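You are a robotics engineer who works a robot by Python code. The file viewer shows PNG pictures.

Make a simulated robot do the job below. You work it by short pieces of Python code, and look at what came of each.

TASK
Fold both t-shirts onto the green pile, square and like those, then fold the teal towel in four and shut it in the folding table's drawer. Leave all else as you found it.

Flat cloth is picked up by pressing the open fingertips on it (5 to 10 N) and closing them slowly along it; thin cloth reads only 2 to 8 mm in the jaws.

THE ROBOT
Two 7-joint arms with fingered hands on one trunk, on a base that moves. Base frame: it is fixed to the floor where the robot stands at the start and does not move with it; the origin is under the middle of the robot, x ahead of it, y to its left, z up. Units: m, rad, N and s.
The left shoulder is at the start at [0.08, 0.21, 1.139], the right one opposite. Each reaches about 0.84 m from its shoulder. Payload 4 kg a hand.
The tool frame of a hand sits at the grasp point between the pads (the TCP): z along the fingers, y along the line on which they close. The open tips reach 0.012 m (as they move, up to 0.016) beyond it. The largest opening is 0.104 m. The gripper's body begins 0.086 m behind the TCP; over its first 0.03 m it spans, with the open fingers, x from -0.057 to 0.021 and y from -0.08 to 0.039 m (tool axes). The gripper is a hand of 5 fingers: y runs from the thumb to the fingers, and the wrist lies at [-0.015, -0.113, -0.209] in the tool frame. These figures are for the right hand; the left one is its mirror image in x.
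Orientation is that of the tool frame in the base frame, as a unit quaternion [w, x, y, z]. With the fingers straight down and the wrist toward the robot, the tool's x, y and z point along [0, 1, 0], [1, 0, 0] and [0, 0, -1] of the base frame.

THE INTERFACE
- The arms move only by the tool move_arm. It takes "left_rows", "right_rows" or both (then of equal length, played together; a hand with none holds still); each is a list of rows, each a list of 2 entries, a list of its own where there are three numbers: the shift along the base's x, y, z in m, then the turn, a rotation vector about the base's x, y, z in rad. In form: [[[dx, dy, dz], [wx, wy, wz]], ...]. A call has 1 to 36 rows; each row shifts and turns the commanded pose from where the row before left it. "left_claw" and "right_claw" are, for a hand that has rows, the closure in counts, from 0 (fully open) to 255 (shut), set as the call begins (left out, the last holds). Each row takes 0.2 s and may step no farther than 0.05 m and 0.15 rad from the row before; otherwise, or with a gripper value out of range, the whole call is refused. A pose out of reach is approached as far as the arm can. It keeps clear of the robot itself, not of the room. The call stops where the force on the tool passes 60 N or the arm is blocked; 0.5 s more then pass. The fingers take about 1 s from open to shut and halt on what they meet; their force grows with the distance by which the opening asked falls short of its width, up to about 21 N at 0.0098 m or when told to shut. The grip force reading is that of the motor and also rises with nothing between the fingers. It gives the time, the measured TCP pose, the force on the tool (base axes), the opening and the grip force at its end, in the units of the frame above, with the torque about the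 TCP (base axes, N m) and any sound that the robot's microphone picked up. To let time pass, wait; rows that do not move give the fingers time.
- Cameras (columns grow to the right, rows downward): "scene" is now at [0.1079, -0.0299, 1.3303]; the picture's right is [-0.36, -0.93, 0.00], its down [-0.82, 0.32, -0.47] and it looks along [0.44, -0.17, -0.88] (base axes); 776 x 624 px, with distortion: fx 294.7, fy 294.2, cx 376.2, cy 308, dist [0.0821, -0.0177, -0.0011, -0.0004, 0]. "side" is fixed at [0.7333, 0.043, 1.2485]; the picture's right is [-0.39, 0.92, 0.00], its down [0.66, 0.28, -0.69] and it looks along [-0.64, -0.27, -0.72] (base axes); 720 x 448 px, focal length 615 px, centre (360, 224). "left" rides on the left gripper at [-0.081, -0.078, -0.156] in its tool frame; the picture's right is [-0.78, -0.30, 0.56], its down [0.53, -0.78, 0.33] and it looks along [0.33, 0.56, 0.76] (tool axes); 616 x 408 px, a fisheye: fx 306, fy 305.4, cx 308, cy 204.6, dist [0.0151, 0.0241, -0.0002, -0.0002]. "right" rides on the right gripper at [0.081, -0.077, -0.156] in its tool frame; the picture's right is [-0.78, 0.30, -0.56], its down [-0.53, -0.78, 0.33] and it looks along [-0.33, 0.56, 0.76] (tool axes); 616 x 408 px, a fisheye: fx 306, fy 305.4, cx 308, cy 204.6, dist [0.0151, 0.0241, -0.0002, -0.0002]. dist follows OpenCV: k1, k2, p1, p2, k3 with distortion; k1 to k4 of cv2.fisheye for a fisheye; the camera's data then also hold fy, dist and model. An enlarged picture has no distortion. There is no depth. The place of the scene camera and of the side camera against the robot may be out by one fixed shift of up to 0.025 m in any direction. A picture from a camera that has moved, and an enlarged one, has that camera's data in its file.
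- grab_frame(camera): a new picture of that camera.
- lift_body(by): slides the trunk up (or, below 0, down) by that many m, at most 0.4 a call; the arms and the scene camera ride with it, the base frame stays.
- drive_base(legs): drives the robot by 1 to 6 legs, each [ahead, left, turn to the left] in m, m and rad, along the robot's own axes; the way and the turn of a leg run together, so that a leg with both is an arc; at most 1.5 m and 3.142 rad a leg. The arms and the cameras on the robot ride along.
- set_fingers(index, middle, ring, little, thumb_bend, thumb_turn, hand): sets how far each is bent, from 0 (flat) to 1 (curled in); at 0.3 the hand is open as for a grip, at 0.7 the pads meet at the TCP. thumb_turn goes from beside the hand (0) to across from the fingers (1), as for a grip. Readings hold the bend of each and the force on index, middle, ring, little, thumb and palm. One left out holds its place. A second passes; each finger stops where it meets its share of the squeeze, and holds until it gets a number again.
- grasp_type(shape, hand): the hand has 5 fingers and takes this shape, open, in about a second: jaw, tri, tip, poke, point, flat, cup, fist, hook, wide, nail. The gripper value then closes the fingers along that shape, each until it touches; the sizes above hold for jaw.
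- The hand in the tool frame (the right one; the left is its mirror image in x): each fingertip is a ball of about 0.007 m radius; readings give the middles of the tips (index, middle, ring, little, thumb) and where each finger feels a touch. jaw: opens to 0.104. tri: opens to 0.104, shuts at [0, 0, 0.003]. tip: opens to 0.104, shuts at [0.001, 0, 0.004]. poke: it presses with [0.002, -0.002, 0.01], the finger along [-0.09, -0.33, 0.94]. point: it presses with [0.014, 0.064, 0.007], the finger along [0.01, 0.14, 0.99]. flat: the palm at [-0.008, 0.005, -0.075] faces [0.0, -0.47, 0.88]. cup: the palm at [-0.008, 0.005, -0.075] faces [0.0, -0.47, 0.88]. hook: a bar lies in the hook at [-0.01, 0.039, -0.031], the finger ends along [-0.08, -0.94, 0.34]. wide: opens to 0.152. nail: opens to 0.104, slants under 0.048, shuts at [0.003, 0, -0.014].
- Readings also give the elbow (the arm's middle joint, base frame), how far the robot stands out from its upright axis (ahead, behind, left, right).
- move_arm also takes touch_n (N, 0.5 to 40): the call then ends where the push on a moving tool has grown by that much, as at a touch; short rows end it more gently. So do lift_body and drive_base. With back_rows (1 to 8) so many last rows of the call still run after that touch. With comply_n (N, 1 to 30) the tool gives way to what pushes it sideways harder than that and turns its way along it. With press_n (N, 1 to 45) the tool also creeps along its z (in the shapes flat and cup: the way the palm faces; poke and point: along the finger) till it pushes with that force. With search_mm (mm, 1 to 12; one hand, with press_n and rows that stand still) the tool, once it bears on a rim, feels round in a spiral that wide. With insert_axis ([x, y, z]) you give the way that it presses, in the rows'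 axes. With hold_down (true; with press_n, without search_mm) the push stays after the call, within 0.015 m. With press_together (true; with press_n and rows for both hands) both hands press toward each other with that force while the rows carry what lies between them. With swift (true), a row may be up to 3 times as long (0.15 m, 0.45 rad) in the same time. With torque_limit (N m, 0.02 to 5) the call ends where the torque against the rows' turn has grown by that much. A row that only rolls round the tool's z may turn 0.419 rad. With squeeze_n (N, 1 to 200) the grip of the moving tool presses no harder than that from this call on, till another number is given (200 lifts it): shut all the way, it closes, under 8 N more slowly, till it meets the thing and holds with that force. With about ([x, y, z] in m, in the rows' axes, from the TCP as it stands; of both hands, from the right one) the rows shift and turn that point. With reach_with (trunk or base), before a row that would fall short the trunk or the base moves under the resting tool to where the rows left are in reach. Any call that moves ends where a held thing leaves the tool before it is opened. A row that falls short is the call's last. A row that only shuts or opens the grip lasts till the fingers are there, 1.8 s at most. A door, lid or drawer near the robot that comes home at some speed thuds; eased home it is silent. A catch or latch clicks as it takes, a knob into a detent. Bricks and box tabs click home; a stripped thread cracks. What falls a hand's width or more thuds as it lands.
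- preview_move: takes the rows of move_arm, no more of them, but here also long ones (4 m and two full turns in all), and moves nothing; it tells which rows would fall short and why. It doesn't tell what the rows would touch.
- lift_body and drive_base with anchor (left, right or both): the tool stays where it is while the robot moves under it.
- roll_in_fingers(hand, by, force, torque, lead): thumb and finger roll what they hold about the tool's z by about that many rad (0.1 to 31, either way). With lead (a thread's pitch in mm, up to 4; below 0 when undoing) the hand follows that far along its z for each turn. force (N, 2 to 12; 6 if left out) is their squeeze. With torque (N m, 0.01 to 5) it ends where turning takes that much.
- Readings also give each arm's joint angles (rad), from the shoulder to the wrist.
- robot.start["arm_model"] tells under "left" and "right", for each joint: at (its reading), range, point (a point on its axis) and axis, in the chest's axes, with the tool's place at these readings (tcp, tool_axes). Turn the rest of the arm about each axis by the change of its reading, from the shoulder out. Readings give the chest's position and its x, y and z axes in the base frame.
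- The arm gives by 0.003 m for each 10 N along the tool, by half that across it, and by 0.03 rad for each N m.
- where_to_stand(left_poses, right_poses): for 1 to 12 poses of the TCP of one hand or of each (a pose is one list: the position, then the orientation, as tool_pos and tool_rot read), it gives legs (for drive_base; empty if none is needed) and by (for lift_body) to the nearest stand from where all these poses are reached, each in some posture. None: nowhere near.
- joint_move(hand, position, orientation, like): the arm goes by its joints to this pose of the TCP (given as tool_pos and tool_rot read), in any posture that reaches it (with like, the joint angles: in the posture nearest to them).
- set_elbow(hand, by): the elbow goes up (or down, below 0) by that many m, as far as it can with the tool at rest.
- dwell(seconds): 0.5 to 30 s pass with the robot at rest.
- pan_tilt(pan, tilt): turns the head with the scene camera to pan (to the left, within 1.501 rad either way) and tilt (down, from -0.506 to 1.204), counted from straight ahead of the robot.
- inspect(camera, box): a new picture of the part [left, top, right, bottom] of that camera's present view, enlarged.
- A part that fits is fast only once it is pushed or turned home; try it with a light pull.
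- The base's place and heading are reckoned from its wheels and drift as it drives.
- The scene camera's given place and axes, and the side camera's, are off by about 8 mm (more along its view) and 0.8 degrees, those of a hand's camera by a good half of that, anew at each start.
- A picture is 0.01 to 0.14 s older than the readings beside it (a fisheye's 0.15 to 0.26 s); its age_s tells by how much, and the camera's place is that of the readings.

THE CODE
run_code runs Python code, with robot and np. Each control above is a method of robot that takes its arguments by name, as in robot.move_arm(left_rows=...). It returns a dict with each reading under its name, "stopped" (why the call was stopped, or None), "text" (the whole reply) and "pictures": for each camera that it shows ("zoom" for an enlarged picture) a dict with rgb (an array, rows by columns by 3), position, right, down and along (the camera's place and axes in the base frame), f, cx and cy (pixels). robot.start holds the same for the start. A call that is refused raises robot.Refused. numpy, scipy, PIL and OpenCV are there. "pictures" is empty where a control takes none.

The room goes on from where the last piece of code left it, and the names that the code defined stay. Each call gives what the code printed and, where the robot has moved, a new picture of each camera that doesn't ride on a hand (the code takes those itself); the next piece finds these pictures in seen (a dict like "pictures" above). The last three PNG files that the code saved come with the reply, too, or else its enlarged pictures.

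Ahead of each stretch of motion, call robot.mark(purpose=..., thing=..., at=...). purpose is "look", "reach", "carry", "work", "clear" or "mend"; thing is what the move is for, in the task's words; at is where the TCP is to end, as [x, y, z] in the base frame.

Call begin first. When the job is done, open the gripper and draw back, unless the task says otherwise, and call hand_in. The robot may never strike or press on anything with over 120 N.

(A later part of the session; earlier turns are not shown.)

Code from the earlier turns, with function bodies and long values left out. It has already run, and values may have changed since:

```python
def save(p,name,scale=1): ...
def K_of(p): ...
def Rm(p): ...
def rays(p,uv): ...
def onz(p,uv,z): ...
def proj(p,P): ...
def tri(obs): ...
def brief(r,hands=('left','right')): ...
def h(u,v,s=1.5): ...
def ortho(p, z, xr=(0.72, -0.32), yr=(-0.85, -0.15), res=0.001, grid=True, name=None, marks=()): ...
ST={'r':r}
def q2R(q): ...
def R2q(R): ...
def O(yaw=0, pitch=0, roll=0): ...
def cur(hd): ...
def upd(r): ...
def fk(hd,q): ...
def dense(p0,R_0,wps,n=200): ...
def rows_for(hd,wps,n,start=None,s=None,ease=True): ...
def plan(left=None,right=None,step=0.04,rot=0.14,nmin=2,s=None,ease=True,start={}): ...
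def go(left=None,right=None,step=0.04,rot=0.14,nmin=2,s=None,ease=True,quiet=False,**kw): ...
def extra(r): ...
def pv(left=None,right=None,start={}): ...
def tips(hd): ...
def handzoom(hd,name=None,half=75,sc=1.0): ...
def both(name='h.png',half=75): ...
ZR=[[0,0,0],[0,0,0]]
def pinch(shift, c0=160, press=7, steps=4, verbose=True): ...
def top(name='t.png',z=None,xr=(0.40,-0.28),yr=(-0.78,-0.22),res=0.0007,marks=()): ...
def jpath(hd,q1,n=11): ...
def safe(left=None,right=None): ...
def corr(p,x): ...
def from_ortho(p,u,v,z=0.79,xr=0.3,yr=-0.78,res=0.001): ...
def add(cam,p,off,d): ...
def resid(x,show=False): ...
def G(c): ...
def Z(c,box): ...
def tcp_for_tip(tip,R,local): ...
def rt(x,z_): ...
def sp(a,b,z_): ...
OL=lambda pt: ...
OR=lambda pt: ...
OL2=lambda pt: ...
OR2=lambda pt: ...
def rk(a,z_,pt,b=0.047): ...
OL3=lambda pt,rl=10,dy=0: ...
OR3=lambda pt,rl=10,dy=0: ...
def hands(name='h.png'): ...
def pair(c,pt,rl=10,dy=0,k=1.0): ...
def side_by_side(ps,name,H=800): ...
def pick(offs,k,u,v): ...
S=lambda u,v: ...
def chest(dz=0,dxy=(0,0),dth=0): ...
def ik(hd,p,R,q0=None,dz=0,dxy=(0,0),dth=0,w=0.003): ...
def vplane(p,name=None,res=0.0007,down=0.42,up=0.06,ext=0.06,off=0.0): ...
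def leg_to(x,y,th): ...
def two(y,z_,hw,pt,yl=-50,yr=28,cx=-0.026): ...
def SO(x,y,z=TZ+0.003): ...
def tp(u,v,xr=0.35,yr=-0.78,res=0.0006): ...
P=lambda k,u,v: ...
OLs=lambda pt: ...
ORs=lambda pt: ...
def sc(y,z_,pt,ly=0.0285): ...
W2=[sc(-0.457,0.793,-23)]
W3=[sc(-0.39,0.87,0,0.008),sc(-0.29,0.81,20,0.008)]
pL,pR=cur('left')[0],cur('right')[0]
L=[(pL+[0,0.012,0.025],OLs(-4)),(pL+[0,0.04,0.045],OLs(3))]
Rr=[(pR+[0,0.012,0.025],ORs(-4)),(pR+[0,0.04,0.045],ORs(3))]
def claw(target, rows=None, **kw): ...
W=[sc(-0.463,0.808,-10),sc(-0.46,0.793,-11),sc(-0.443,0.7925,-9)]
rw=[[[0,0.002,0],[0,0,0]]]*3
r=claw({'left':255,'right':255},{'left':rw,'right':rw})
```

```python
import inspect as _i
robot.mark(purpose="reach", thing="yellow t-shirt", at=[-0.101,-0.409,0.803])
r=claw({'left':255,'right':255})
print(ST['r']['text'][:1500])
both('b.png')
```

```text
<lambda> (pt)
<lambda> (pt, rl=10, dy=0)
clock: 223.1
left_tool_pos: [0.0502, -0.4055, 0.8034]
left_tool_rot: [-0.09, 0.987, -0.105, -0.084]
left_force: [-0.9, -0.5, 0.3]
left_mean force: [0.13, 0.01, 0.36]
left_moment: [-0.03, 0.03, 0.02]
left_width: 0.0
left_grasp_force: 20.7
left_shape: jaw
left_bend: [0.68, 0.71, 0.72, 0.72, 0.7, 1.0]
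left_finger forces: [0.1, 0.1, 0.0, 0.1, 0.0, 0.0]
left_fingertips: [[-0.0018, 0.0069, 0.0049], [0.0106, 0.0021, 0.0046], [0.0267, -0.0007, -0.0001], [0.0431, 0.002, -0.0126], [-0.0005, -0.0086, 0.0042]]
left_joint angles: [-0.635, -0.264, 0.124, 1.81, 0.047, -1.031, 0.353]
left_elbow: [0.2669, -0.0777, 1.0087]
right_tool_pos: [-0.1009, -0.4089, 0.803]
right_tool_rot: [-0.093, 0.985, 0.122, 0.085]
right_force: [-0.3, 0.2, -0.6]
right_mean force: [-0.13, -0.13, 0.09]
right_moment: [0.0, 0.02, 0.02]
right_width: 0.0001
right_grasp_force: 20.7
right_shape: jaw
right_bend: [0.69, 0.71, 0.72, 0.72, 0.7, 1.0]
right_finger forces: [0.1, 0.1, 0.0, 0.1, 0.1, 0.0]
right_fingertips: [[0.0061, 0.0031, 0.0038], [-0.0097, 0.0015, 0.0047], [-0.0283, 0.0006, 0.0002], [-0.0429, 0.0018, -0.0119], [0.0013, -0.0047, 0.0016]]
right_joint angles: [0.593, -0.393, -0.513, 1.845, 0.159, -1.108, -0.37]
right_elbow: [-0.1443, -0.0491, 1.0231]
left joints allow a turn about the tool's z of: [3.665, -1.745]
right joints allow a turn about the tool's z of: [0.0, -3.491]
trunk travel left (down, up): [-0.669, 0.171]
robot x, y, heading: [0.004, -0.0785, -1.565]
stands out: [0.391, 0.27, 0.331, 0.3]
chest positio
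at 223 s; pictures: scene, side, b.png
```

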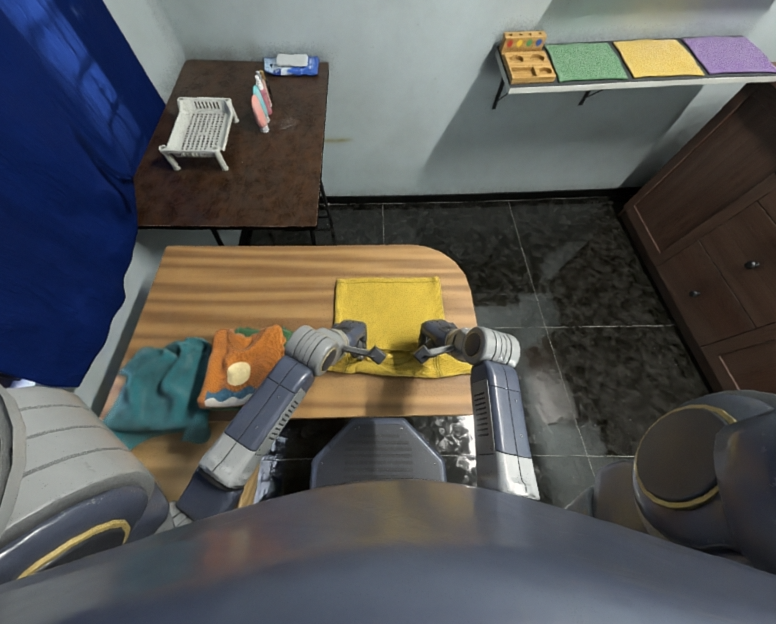

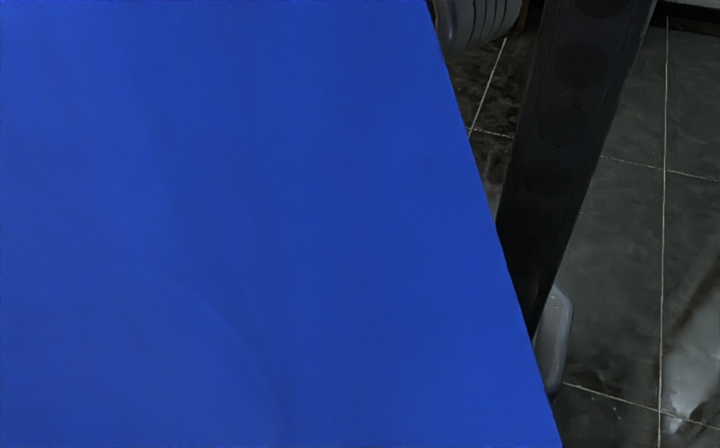

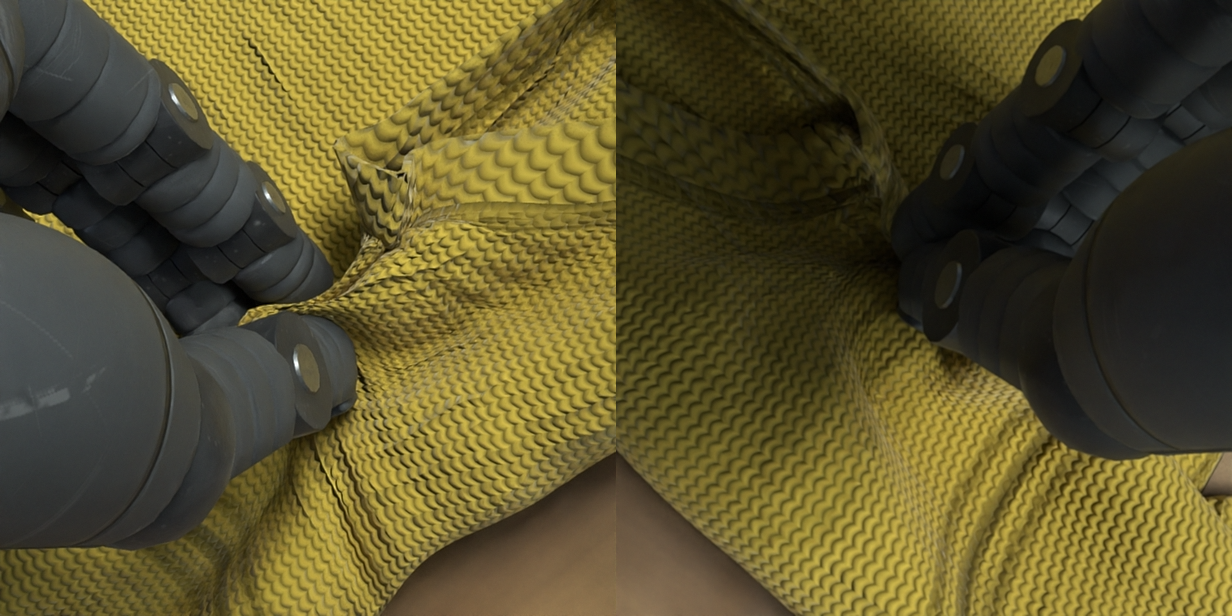

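```python
pl,_=cur('left'); pr,_=cur('right')
robot.mark(purpose="work", thing="yellow t-shirt", at=[-0.101,-0.30,0.81])
path=[(-0.385,0.815,-4),(-0.355,0.822,3),(-0.325,0.818,10)]
L=[(np.array([pl[0],y,z]),OLs(pt)) for y,z,pt in path]
R=[(np.array([pr[0],y-0.003,z]),ORs(pt)) for y,z,pt in path]
print(safe(L,R))
r=go(L,R,step=0.02)
both('b.png',half=130); top()
```

```text
True
rows 6
t=225.3 stopped=None base=[0.0039, -0.0785, -1.565] chest=[0.0024, -0.0792, 1.2924]
 left: pos=[0.0515, -0.3239, 0.818] rot=[0.077, 0.984, -0.122, -0.105] F=[-0.3, -0.4, 0.0] w=0.0 gf=20.6 ff=[0.0, 0.0, 0.1, 0.0, 0.1, 0.1] elbow=[0.3066, 0.0396, 1.0851] q=[-0.421, -0.75, -0.216, 1.937, -0.541, -0.394, 0.742]
 right: pos=[-0.1009, -0.3285, 0.8182] rot=[0.074, 0.982, 0.138, 0.105] F=[-0.2, 0.4, -0.7] w=0.0001 gf=21.5 ff=[0.0, 0.0, 0.1, 0.0, 0.0, 0.0] elbow=[-0.1839, 0.0785, 1.1096] q=[0.117, -0.859, -0.08, 1.972, 0.773, -0.489, -0.871]
   > left joints allow a turn about the tool's z of: [1.047, -0.524]
   > right joints allow a turn about the tool's z of: [0.175, -2.967]
at 225 s; pictures: scene, side, b.png, t.png
```

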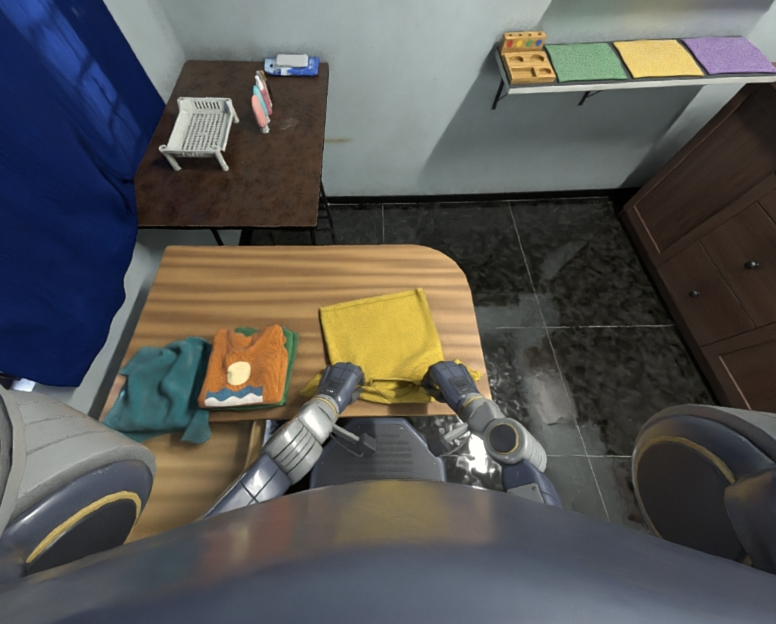

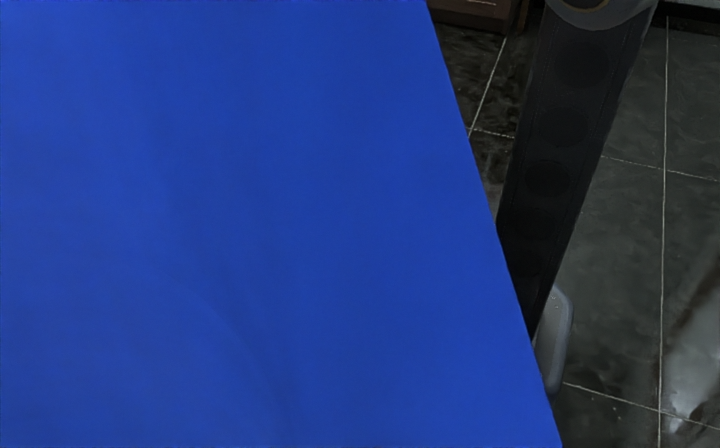

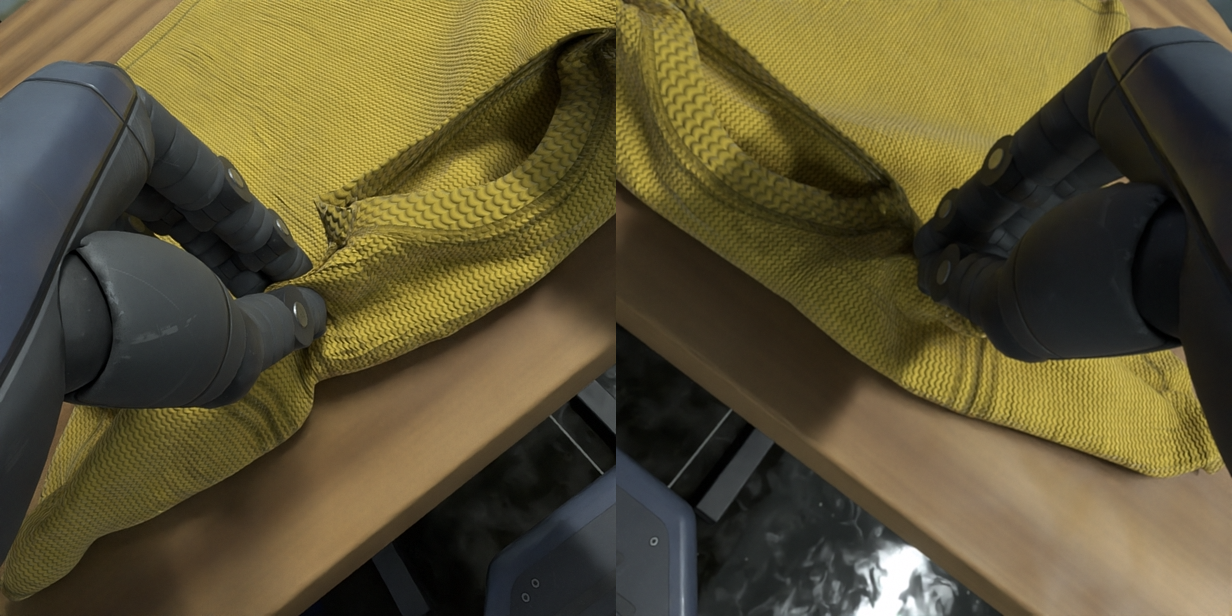

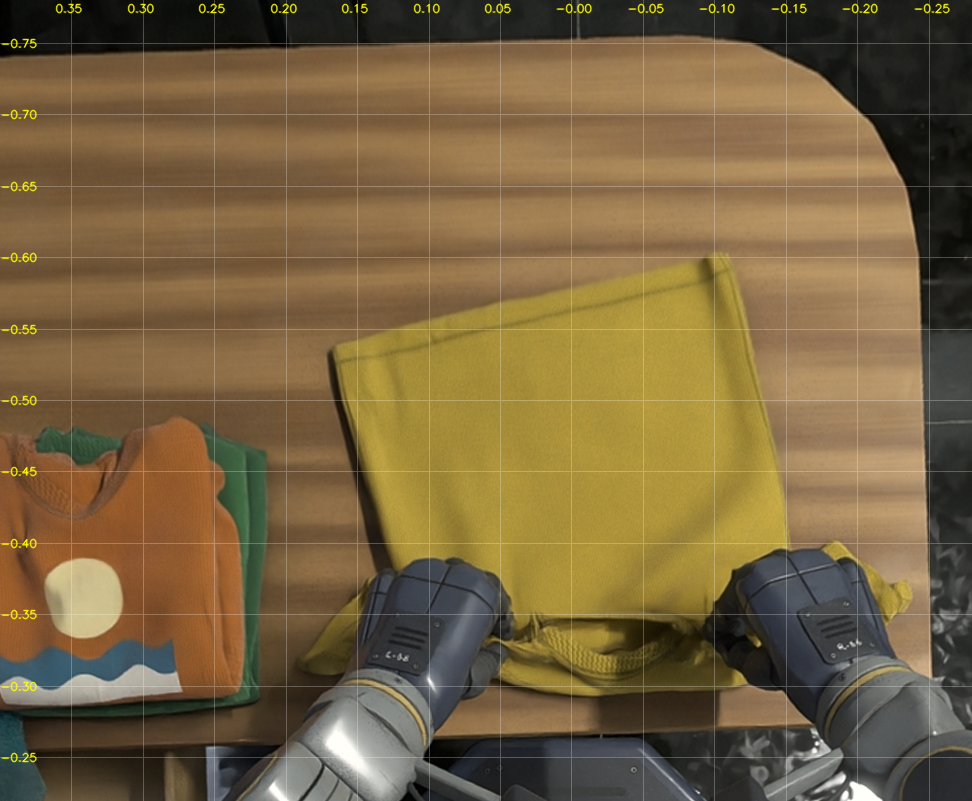

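```python
hands('h.png'); both('b.png',half=60)
z=Z('scene',[290,270,500,420]); 
from PIL import Image
Image.fromarray(z['rgb']).save('z.png')
```

```text
at 225 s; pictures: h.png, b.png, z.png
```

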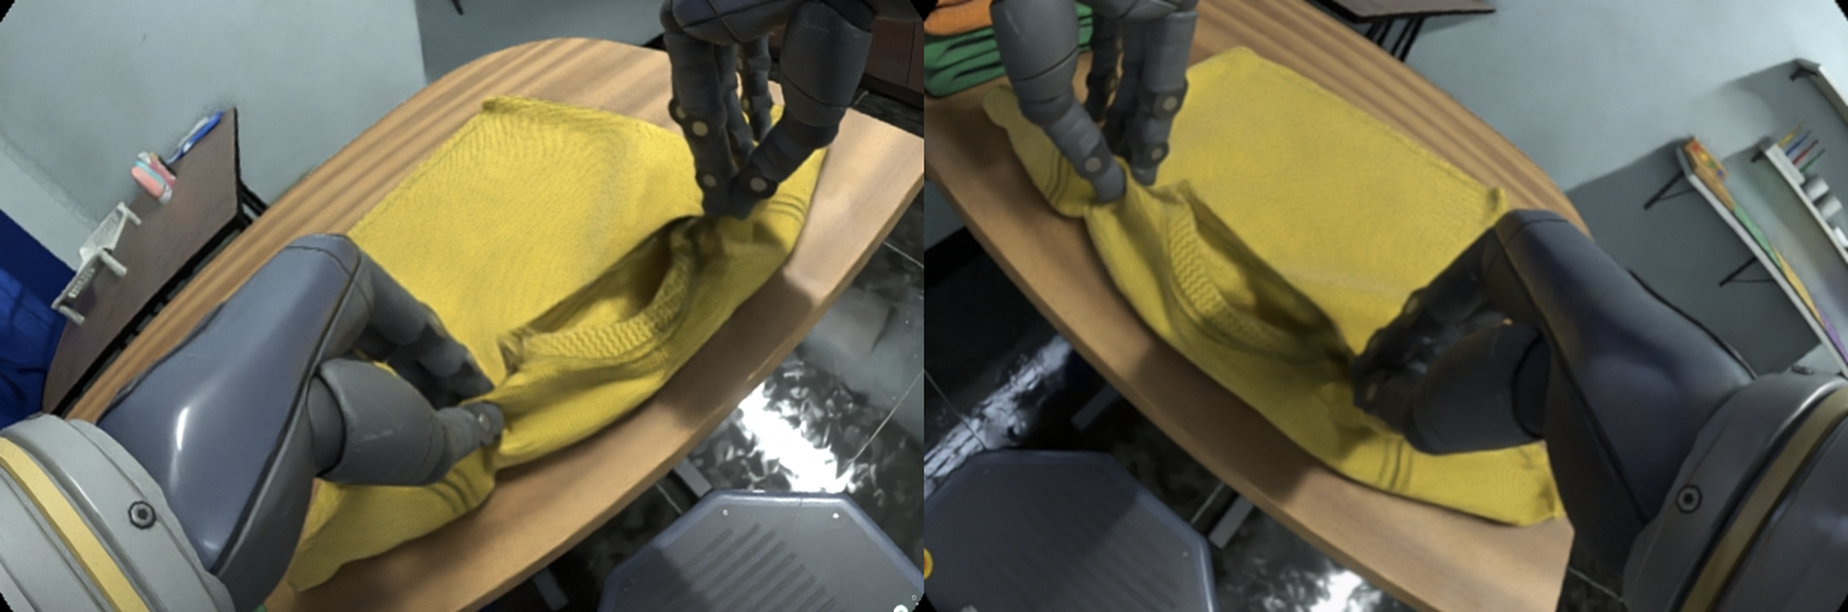

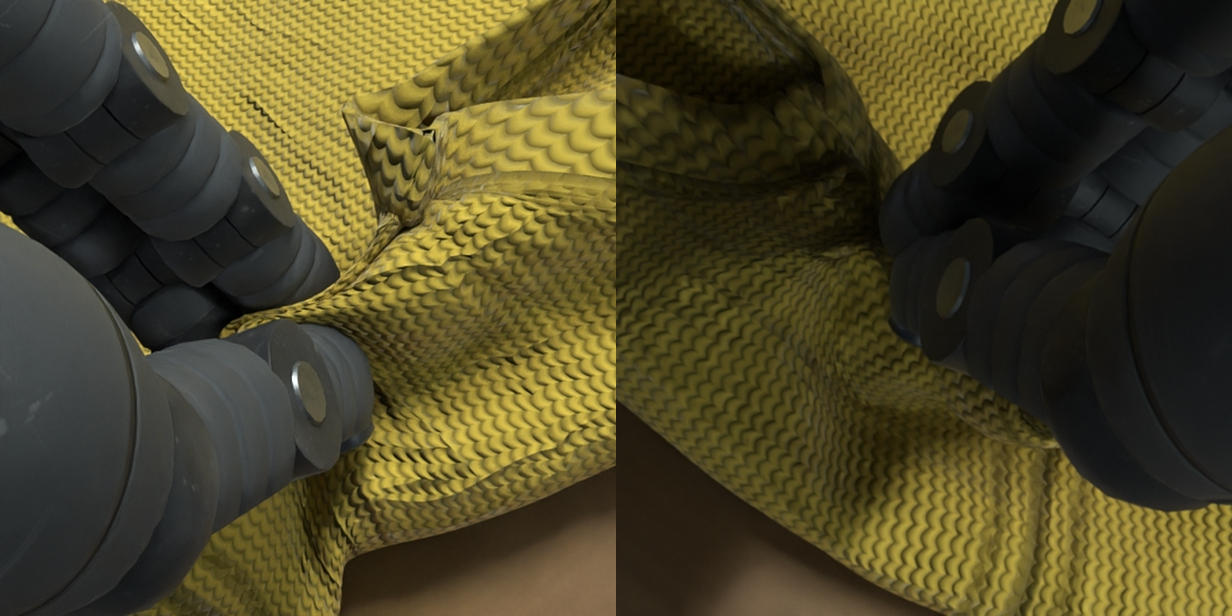

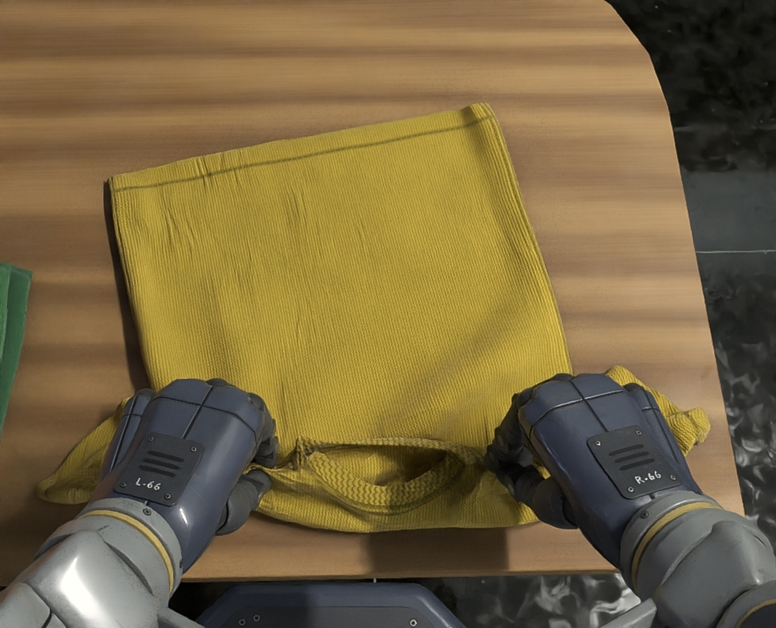

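```python
robot.mark(purpose="mend", thing="yellow t-shirt", at=[0.05,-0.425,0.804])
L=[(np.array([0.051,-0.355,0.811]),OLs(0)),(np.array([0.050,-0.39,0.806]),OLs(-6)),(np.array([0.048,-0.425,0.804]),OLs(-9))]
R=[(np.array([-0.101,-0.345,0.825]),ORs(6)),(np.array([-0.099,-0.362,0.832]),ORs(3)),(np.array([-0.096,-0.382,0.836]),ORs(0))]
print(safe(L,R))
r=go(L,R,step=0.02)
hands(); top()
```

```text
True
rows 9
t=227.7 stopped=None base=[0.004, -0.0785, -1.565] chest=[0.0028, -0.0802, 1.2937]
 left: pos=[0.0478, -0.4263, 0.8043] rot=[-0.091, 0.987, -0.104, -0.086] F=[-0.3, 0.5, 1.3] w=0.0 gf=21.0 ff=[0.0, 0.0, 0.0, 0.0, 0.1, 0.0] elbow=[0.2559, -0.093, 1.0055] q=[-0.663, -0.195, 0.182, 1.759, 0.073, -1.052, 0.318]
 right: pos=[-0.0958, -0.3819, 0.836] rot=[-0.009, 0.987, 0.129, 0.098] F=[0.6, -0.4, 0.1] w=0.0001 gf=21.6 ff=[0.0, 0.1, 0.1, 0.0, 0.1, 0.1] elbow=[-0.139, 0.0105, 1.0594] q=[0.412, -0.604, -0.309, 2.016, 0.309, -0.922, -0.511]
   > left joints allow a turn about the tool's z of: [3.491, -1.745]
   > right joints allow a turn about the tool's z of: [0.0, -1.92]
at 228 s; pictures: scene, side, h.png, t.png
```

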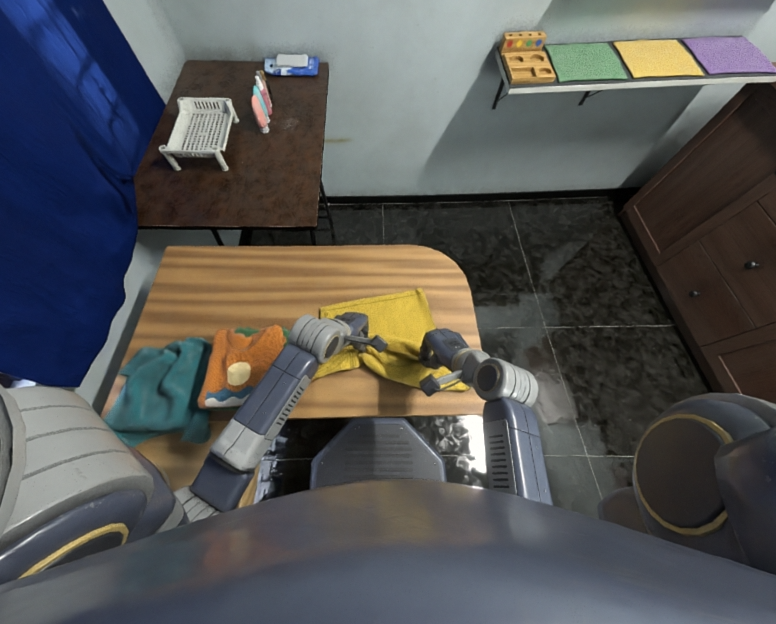

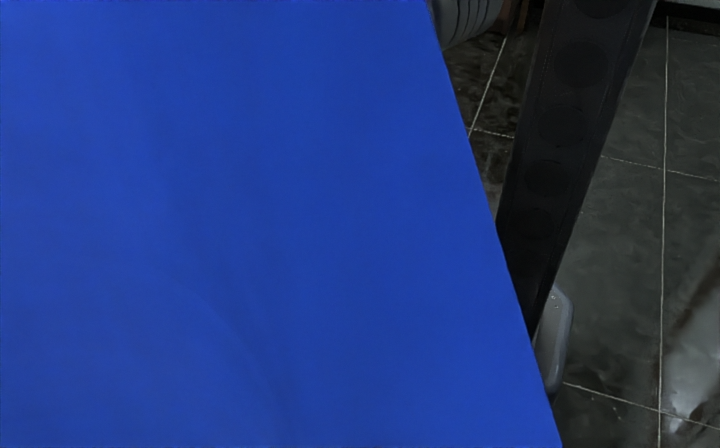

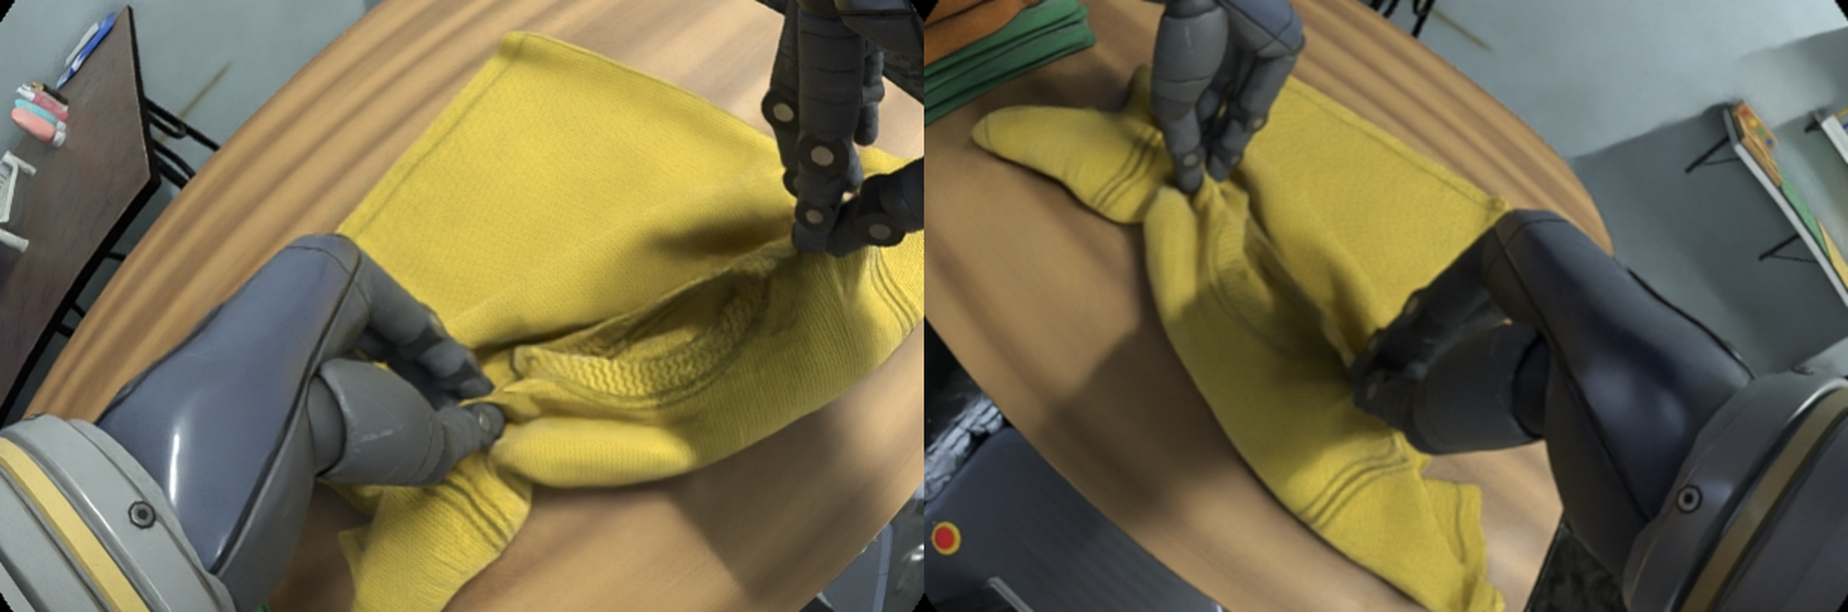

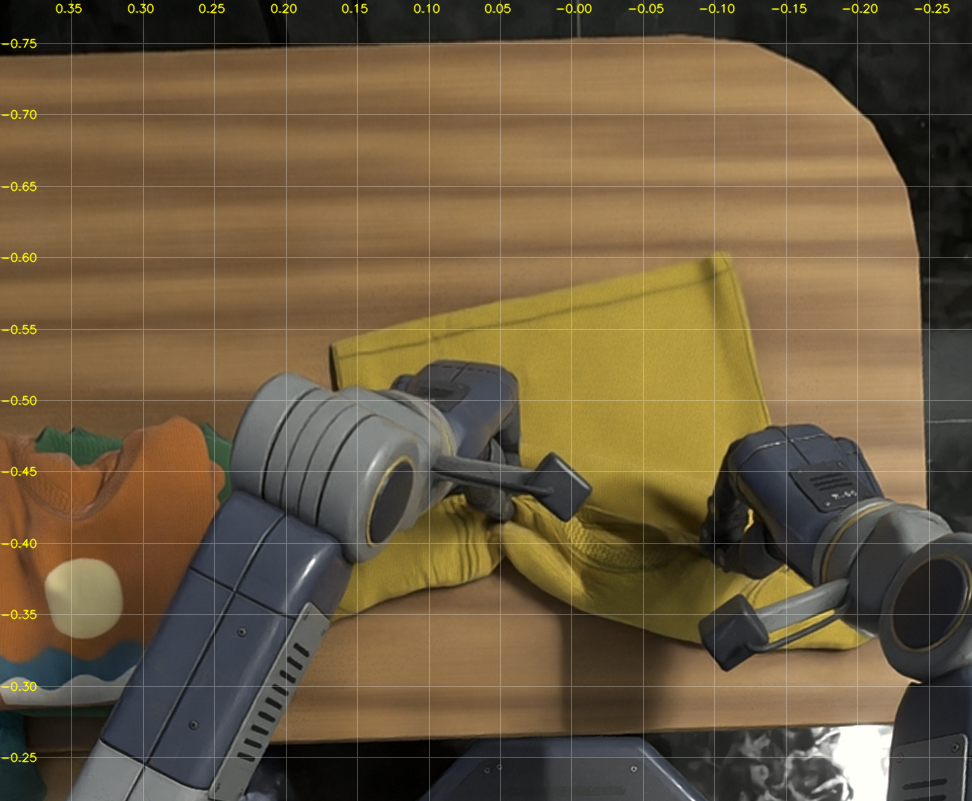

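```python
L=[(np.array([0.051,-0.34,0.806]),OLs(3)),(np.array([0.052,-0.28,0.804]),OLs(15)),(np.array([0.052,-0.225,0.803]),OLs(28))]
R=[(np.array([-0.101,-0.32,0.84]),ORs(8)),(np.array([-0.101,-0.27,0.83]),ORs(18)),(np.array([-0.101,-0.23,0.81]),ORs(28))]
print(safe(L,R))
print(pv(L,R))
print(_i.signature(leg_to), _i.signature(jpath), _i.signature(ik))
```

```text
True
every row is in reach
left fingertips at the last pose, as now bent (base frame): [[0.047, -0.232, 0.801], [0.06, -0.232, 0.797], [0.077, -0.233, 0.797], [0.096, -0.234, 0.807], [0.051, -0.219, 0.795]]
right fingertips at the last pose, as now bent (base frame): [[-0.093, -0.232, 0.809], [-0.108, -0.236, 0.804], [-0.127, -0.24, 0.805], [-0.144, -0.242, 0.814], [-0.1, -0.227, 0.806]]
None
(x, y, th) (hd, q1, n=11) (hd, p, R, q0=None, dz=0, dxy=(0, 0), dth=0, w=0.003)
at 228 s; pictures: scene, side
```

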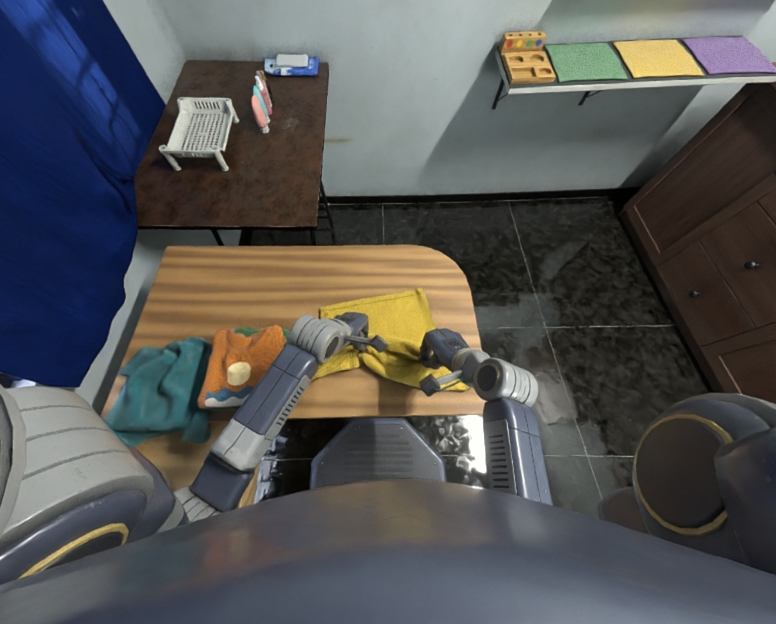

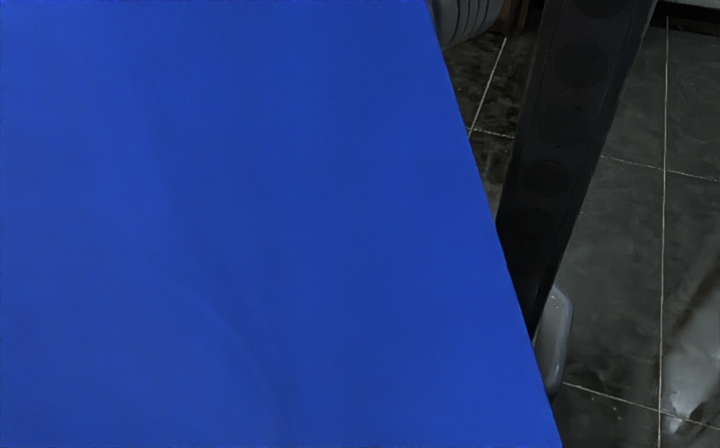

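```python
robot.mark(purpose="mend", thing="yellow t-shirt", at=[0.052,-0.32,0.804])
L=[(np.array([0.051,-0.335,0.806]),OLs(0))]
R=[(np.array([-0.101,-0.315,0.842]),ORs(9))]
r=go(L,R,step=0.025,quiet=True)
L=[(np.array([0.052,-0.317,0.804]),OLs(2))]
R=[(np.array([-0.101,-0.305,0.84]),ORs(11))]
r=go(L,R,nmin=3,left_claw=150)
print(tips('left'))
hands(); both('b.png',half=110); top()
```

```text
> left joints allow a turn about the tool's z of: [0.873, -1.745]
   > right joints allow a turn about the tool's z of: [0.175, -2.967]
rows 3
t=231.0 stopped=None base=[0.004, -0.0785, -1.565] chest=[0.0019, -0.0788, 1.2941]
 left: pos=[0.0506, -0.3167, 0.8041] rot=[0.006, 0.989, -0.114, -0.097] F=[-0.6, 0.1, 0.8] w=0.0428 gf=0.1 ff=[0.0, 0.0, 0.1, 0.0, 0.0, 0.1] elbow=[0.3238, 0.0088, 1.0704] q=[-0.571, -0.665, -0.161, 1.937, -0.387, -0.614, 0.731]
 right: pos=[-0.1017, -0.3047, 0.8387] rot=[0.08, 0.982, 0.137, 0.105] F=[0.0, -0.7, -0.4] w=0.0001 gf=21.3 ff=[0.0, 0.0, 0.0, 0.0, 0.1, 0.1] elbow=[-0.1926, 0.0964, 1.1427] q=[0.065, -0.976, -0.065, 2.054, 0.838, -0.433, -0.915]
   > left joints allow a turn about the tool's z of: [0.873, -1.222]
   > right joints allow a turn about the tool's z of: [0.175, -3.142]
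[[ 0.03801364 -0.34426369  0.80211088]
 [ 0.05353712 -0.34762271  0.79942784]
 [ 0.06961482 -0.35059921  0.79959551]
 [ 0.08687806 -0.35647993  0.80969192]
 [ 0.05703636 -0.28742029  0.79997906]]
at 231 s; pictures: scene, side, h.png, b.png, t.png
```

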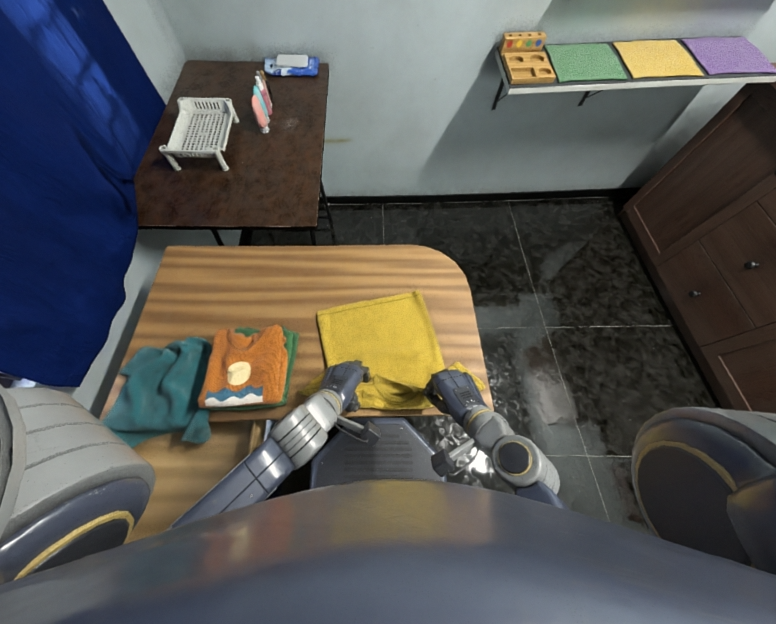

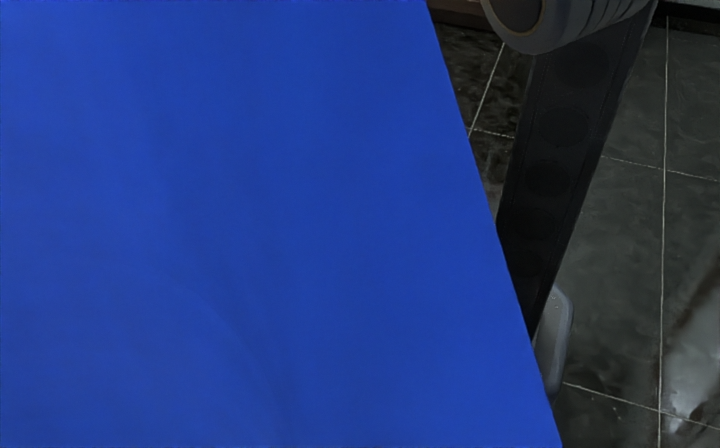

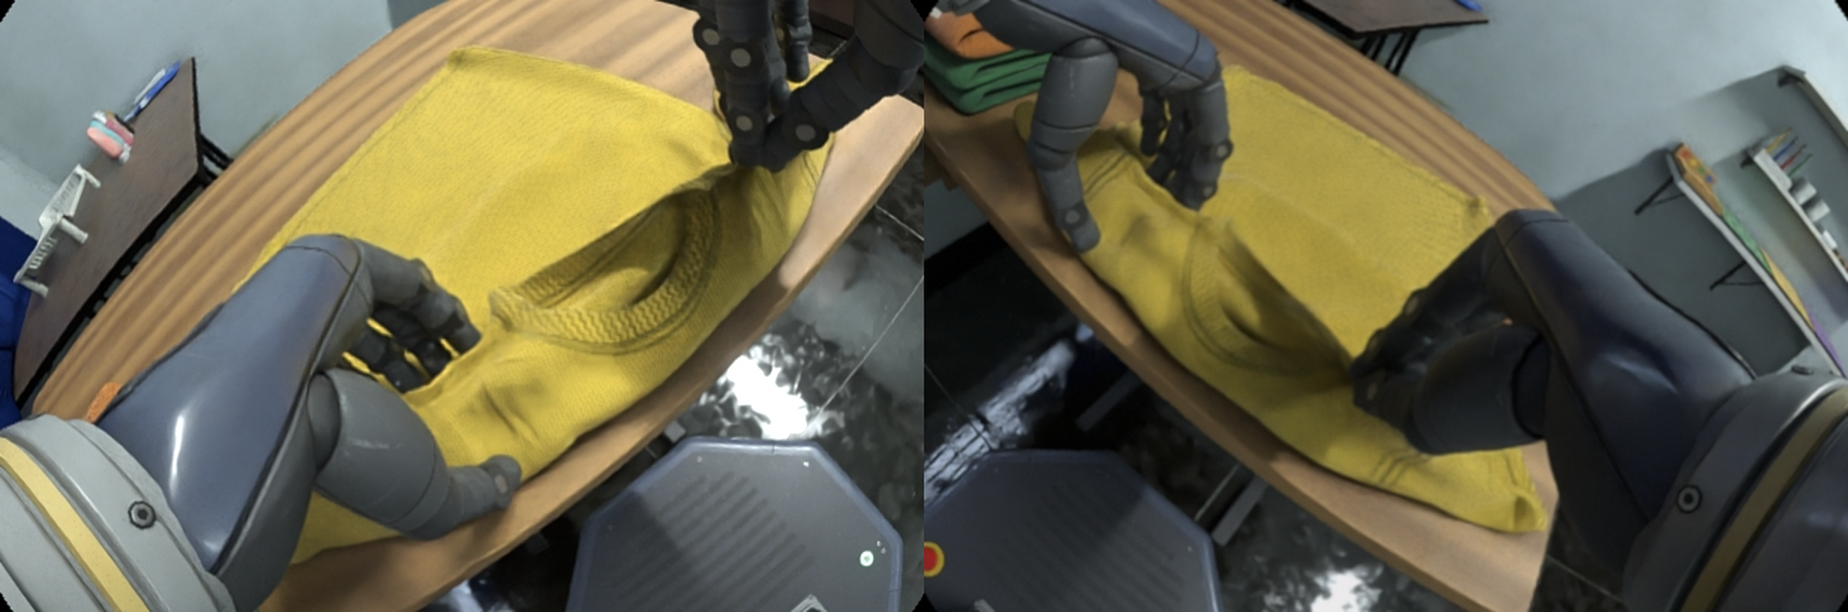

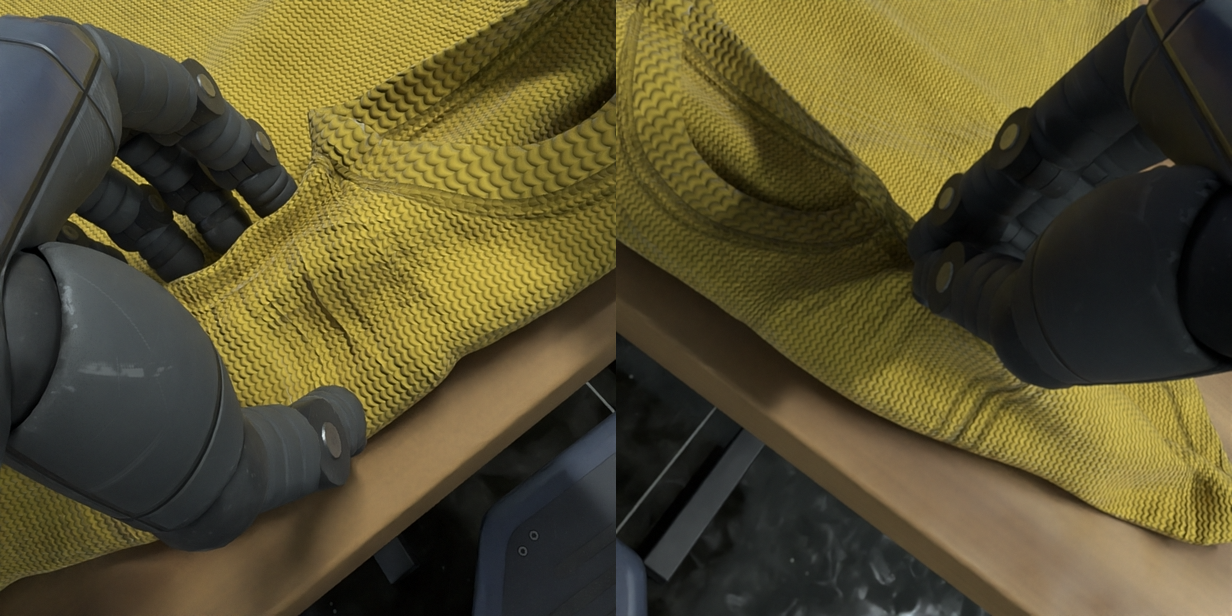

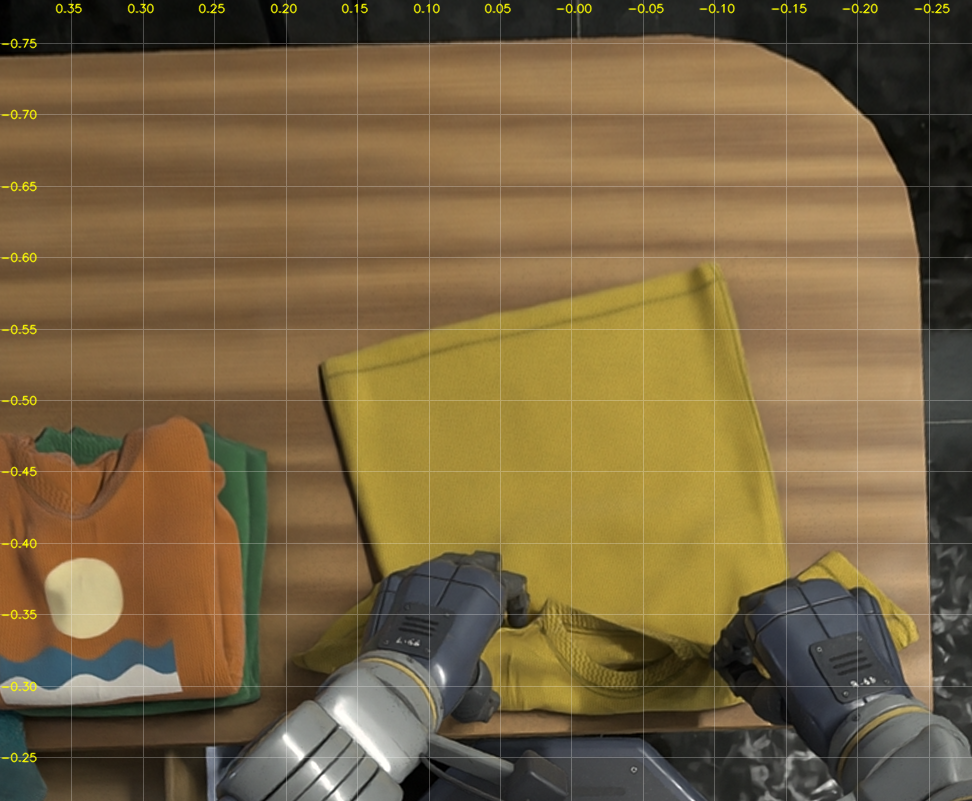

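```python
robot.mark(purpose="work", thing="yellow t-shirt", at=[-0.102,-0.205,0.839])
r=robot.drive_base(legs=[[-0.10,0,0]]); upd(r); brief(r)
hands(); top(yr=(-0.70,-0.12))
```

```text
t=232.7 stopped=None base=[0.004, 0.0169, -1.565] chest=[0.0037, 0.0191, 1.2934]
 left: pos=[0.0495, -0.2181, 0.8044] rot=[0.006, 0.989, -0.114, -0.097] F=[0.2, -0.3, -0.6] w=0.0435 gf=0.1 ff=[0.0, 0.1, 0.0, 0.1, 0.0, 0.0] elbow=[0.3222, 0.1077, 1.0703] q=[-0.571, -0.667, -0.161, 1.937, -0.387, -0.614, 0.73]
 right: pos=[-0.1029, -0.2075, 0.8394] rot=[0.082, 0.981, 0.139, 0.109] F=[0.4, -1.1, 0.3] w=0.0001 gf=20.9 ff=[0.0, 0.0, 0.0, 0.0, 0.0, 0.0] elbow=[-0.1985, 0.197, 1.1376] q=[0.049, -0.974, -0.058, 2.049, 0.859, -0.428, -0.916]
at 234 s; pictures: scene, side, h.png, t.png
```

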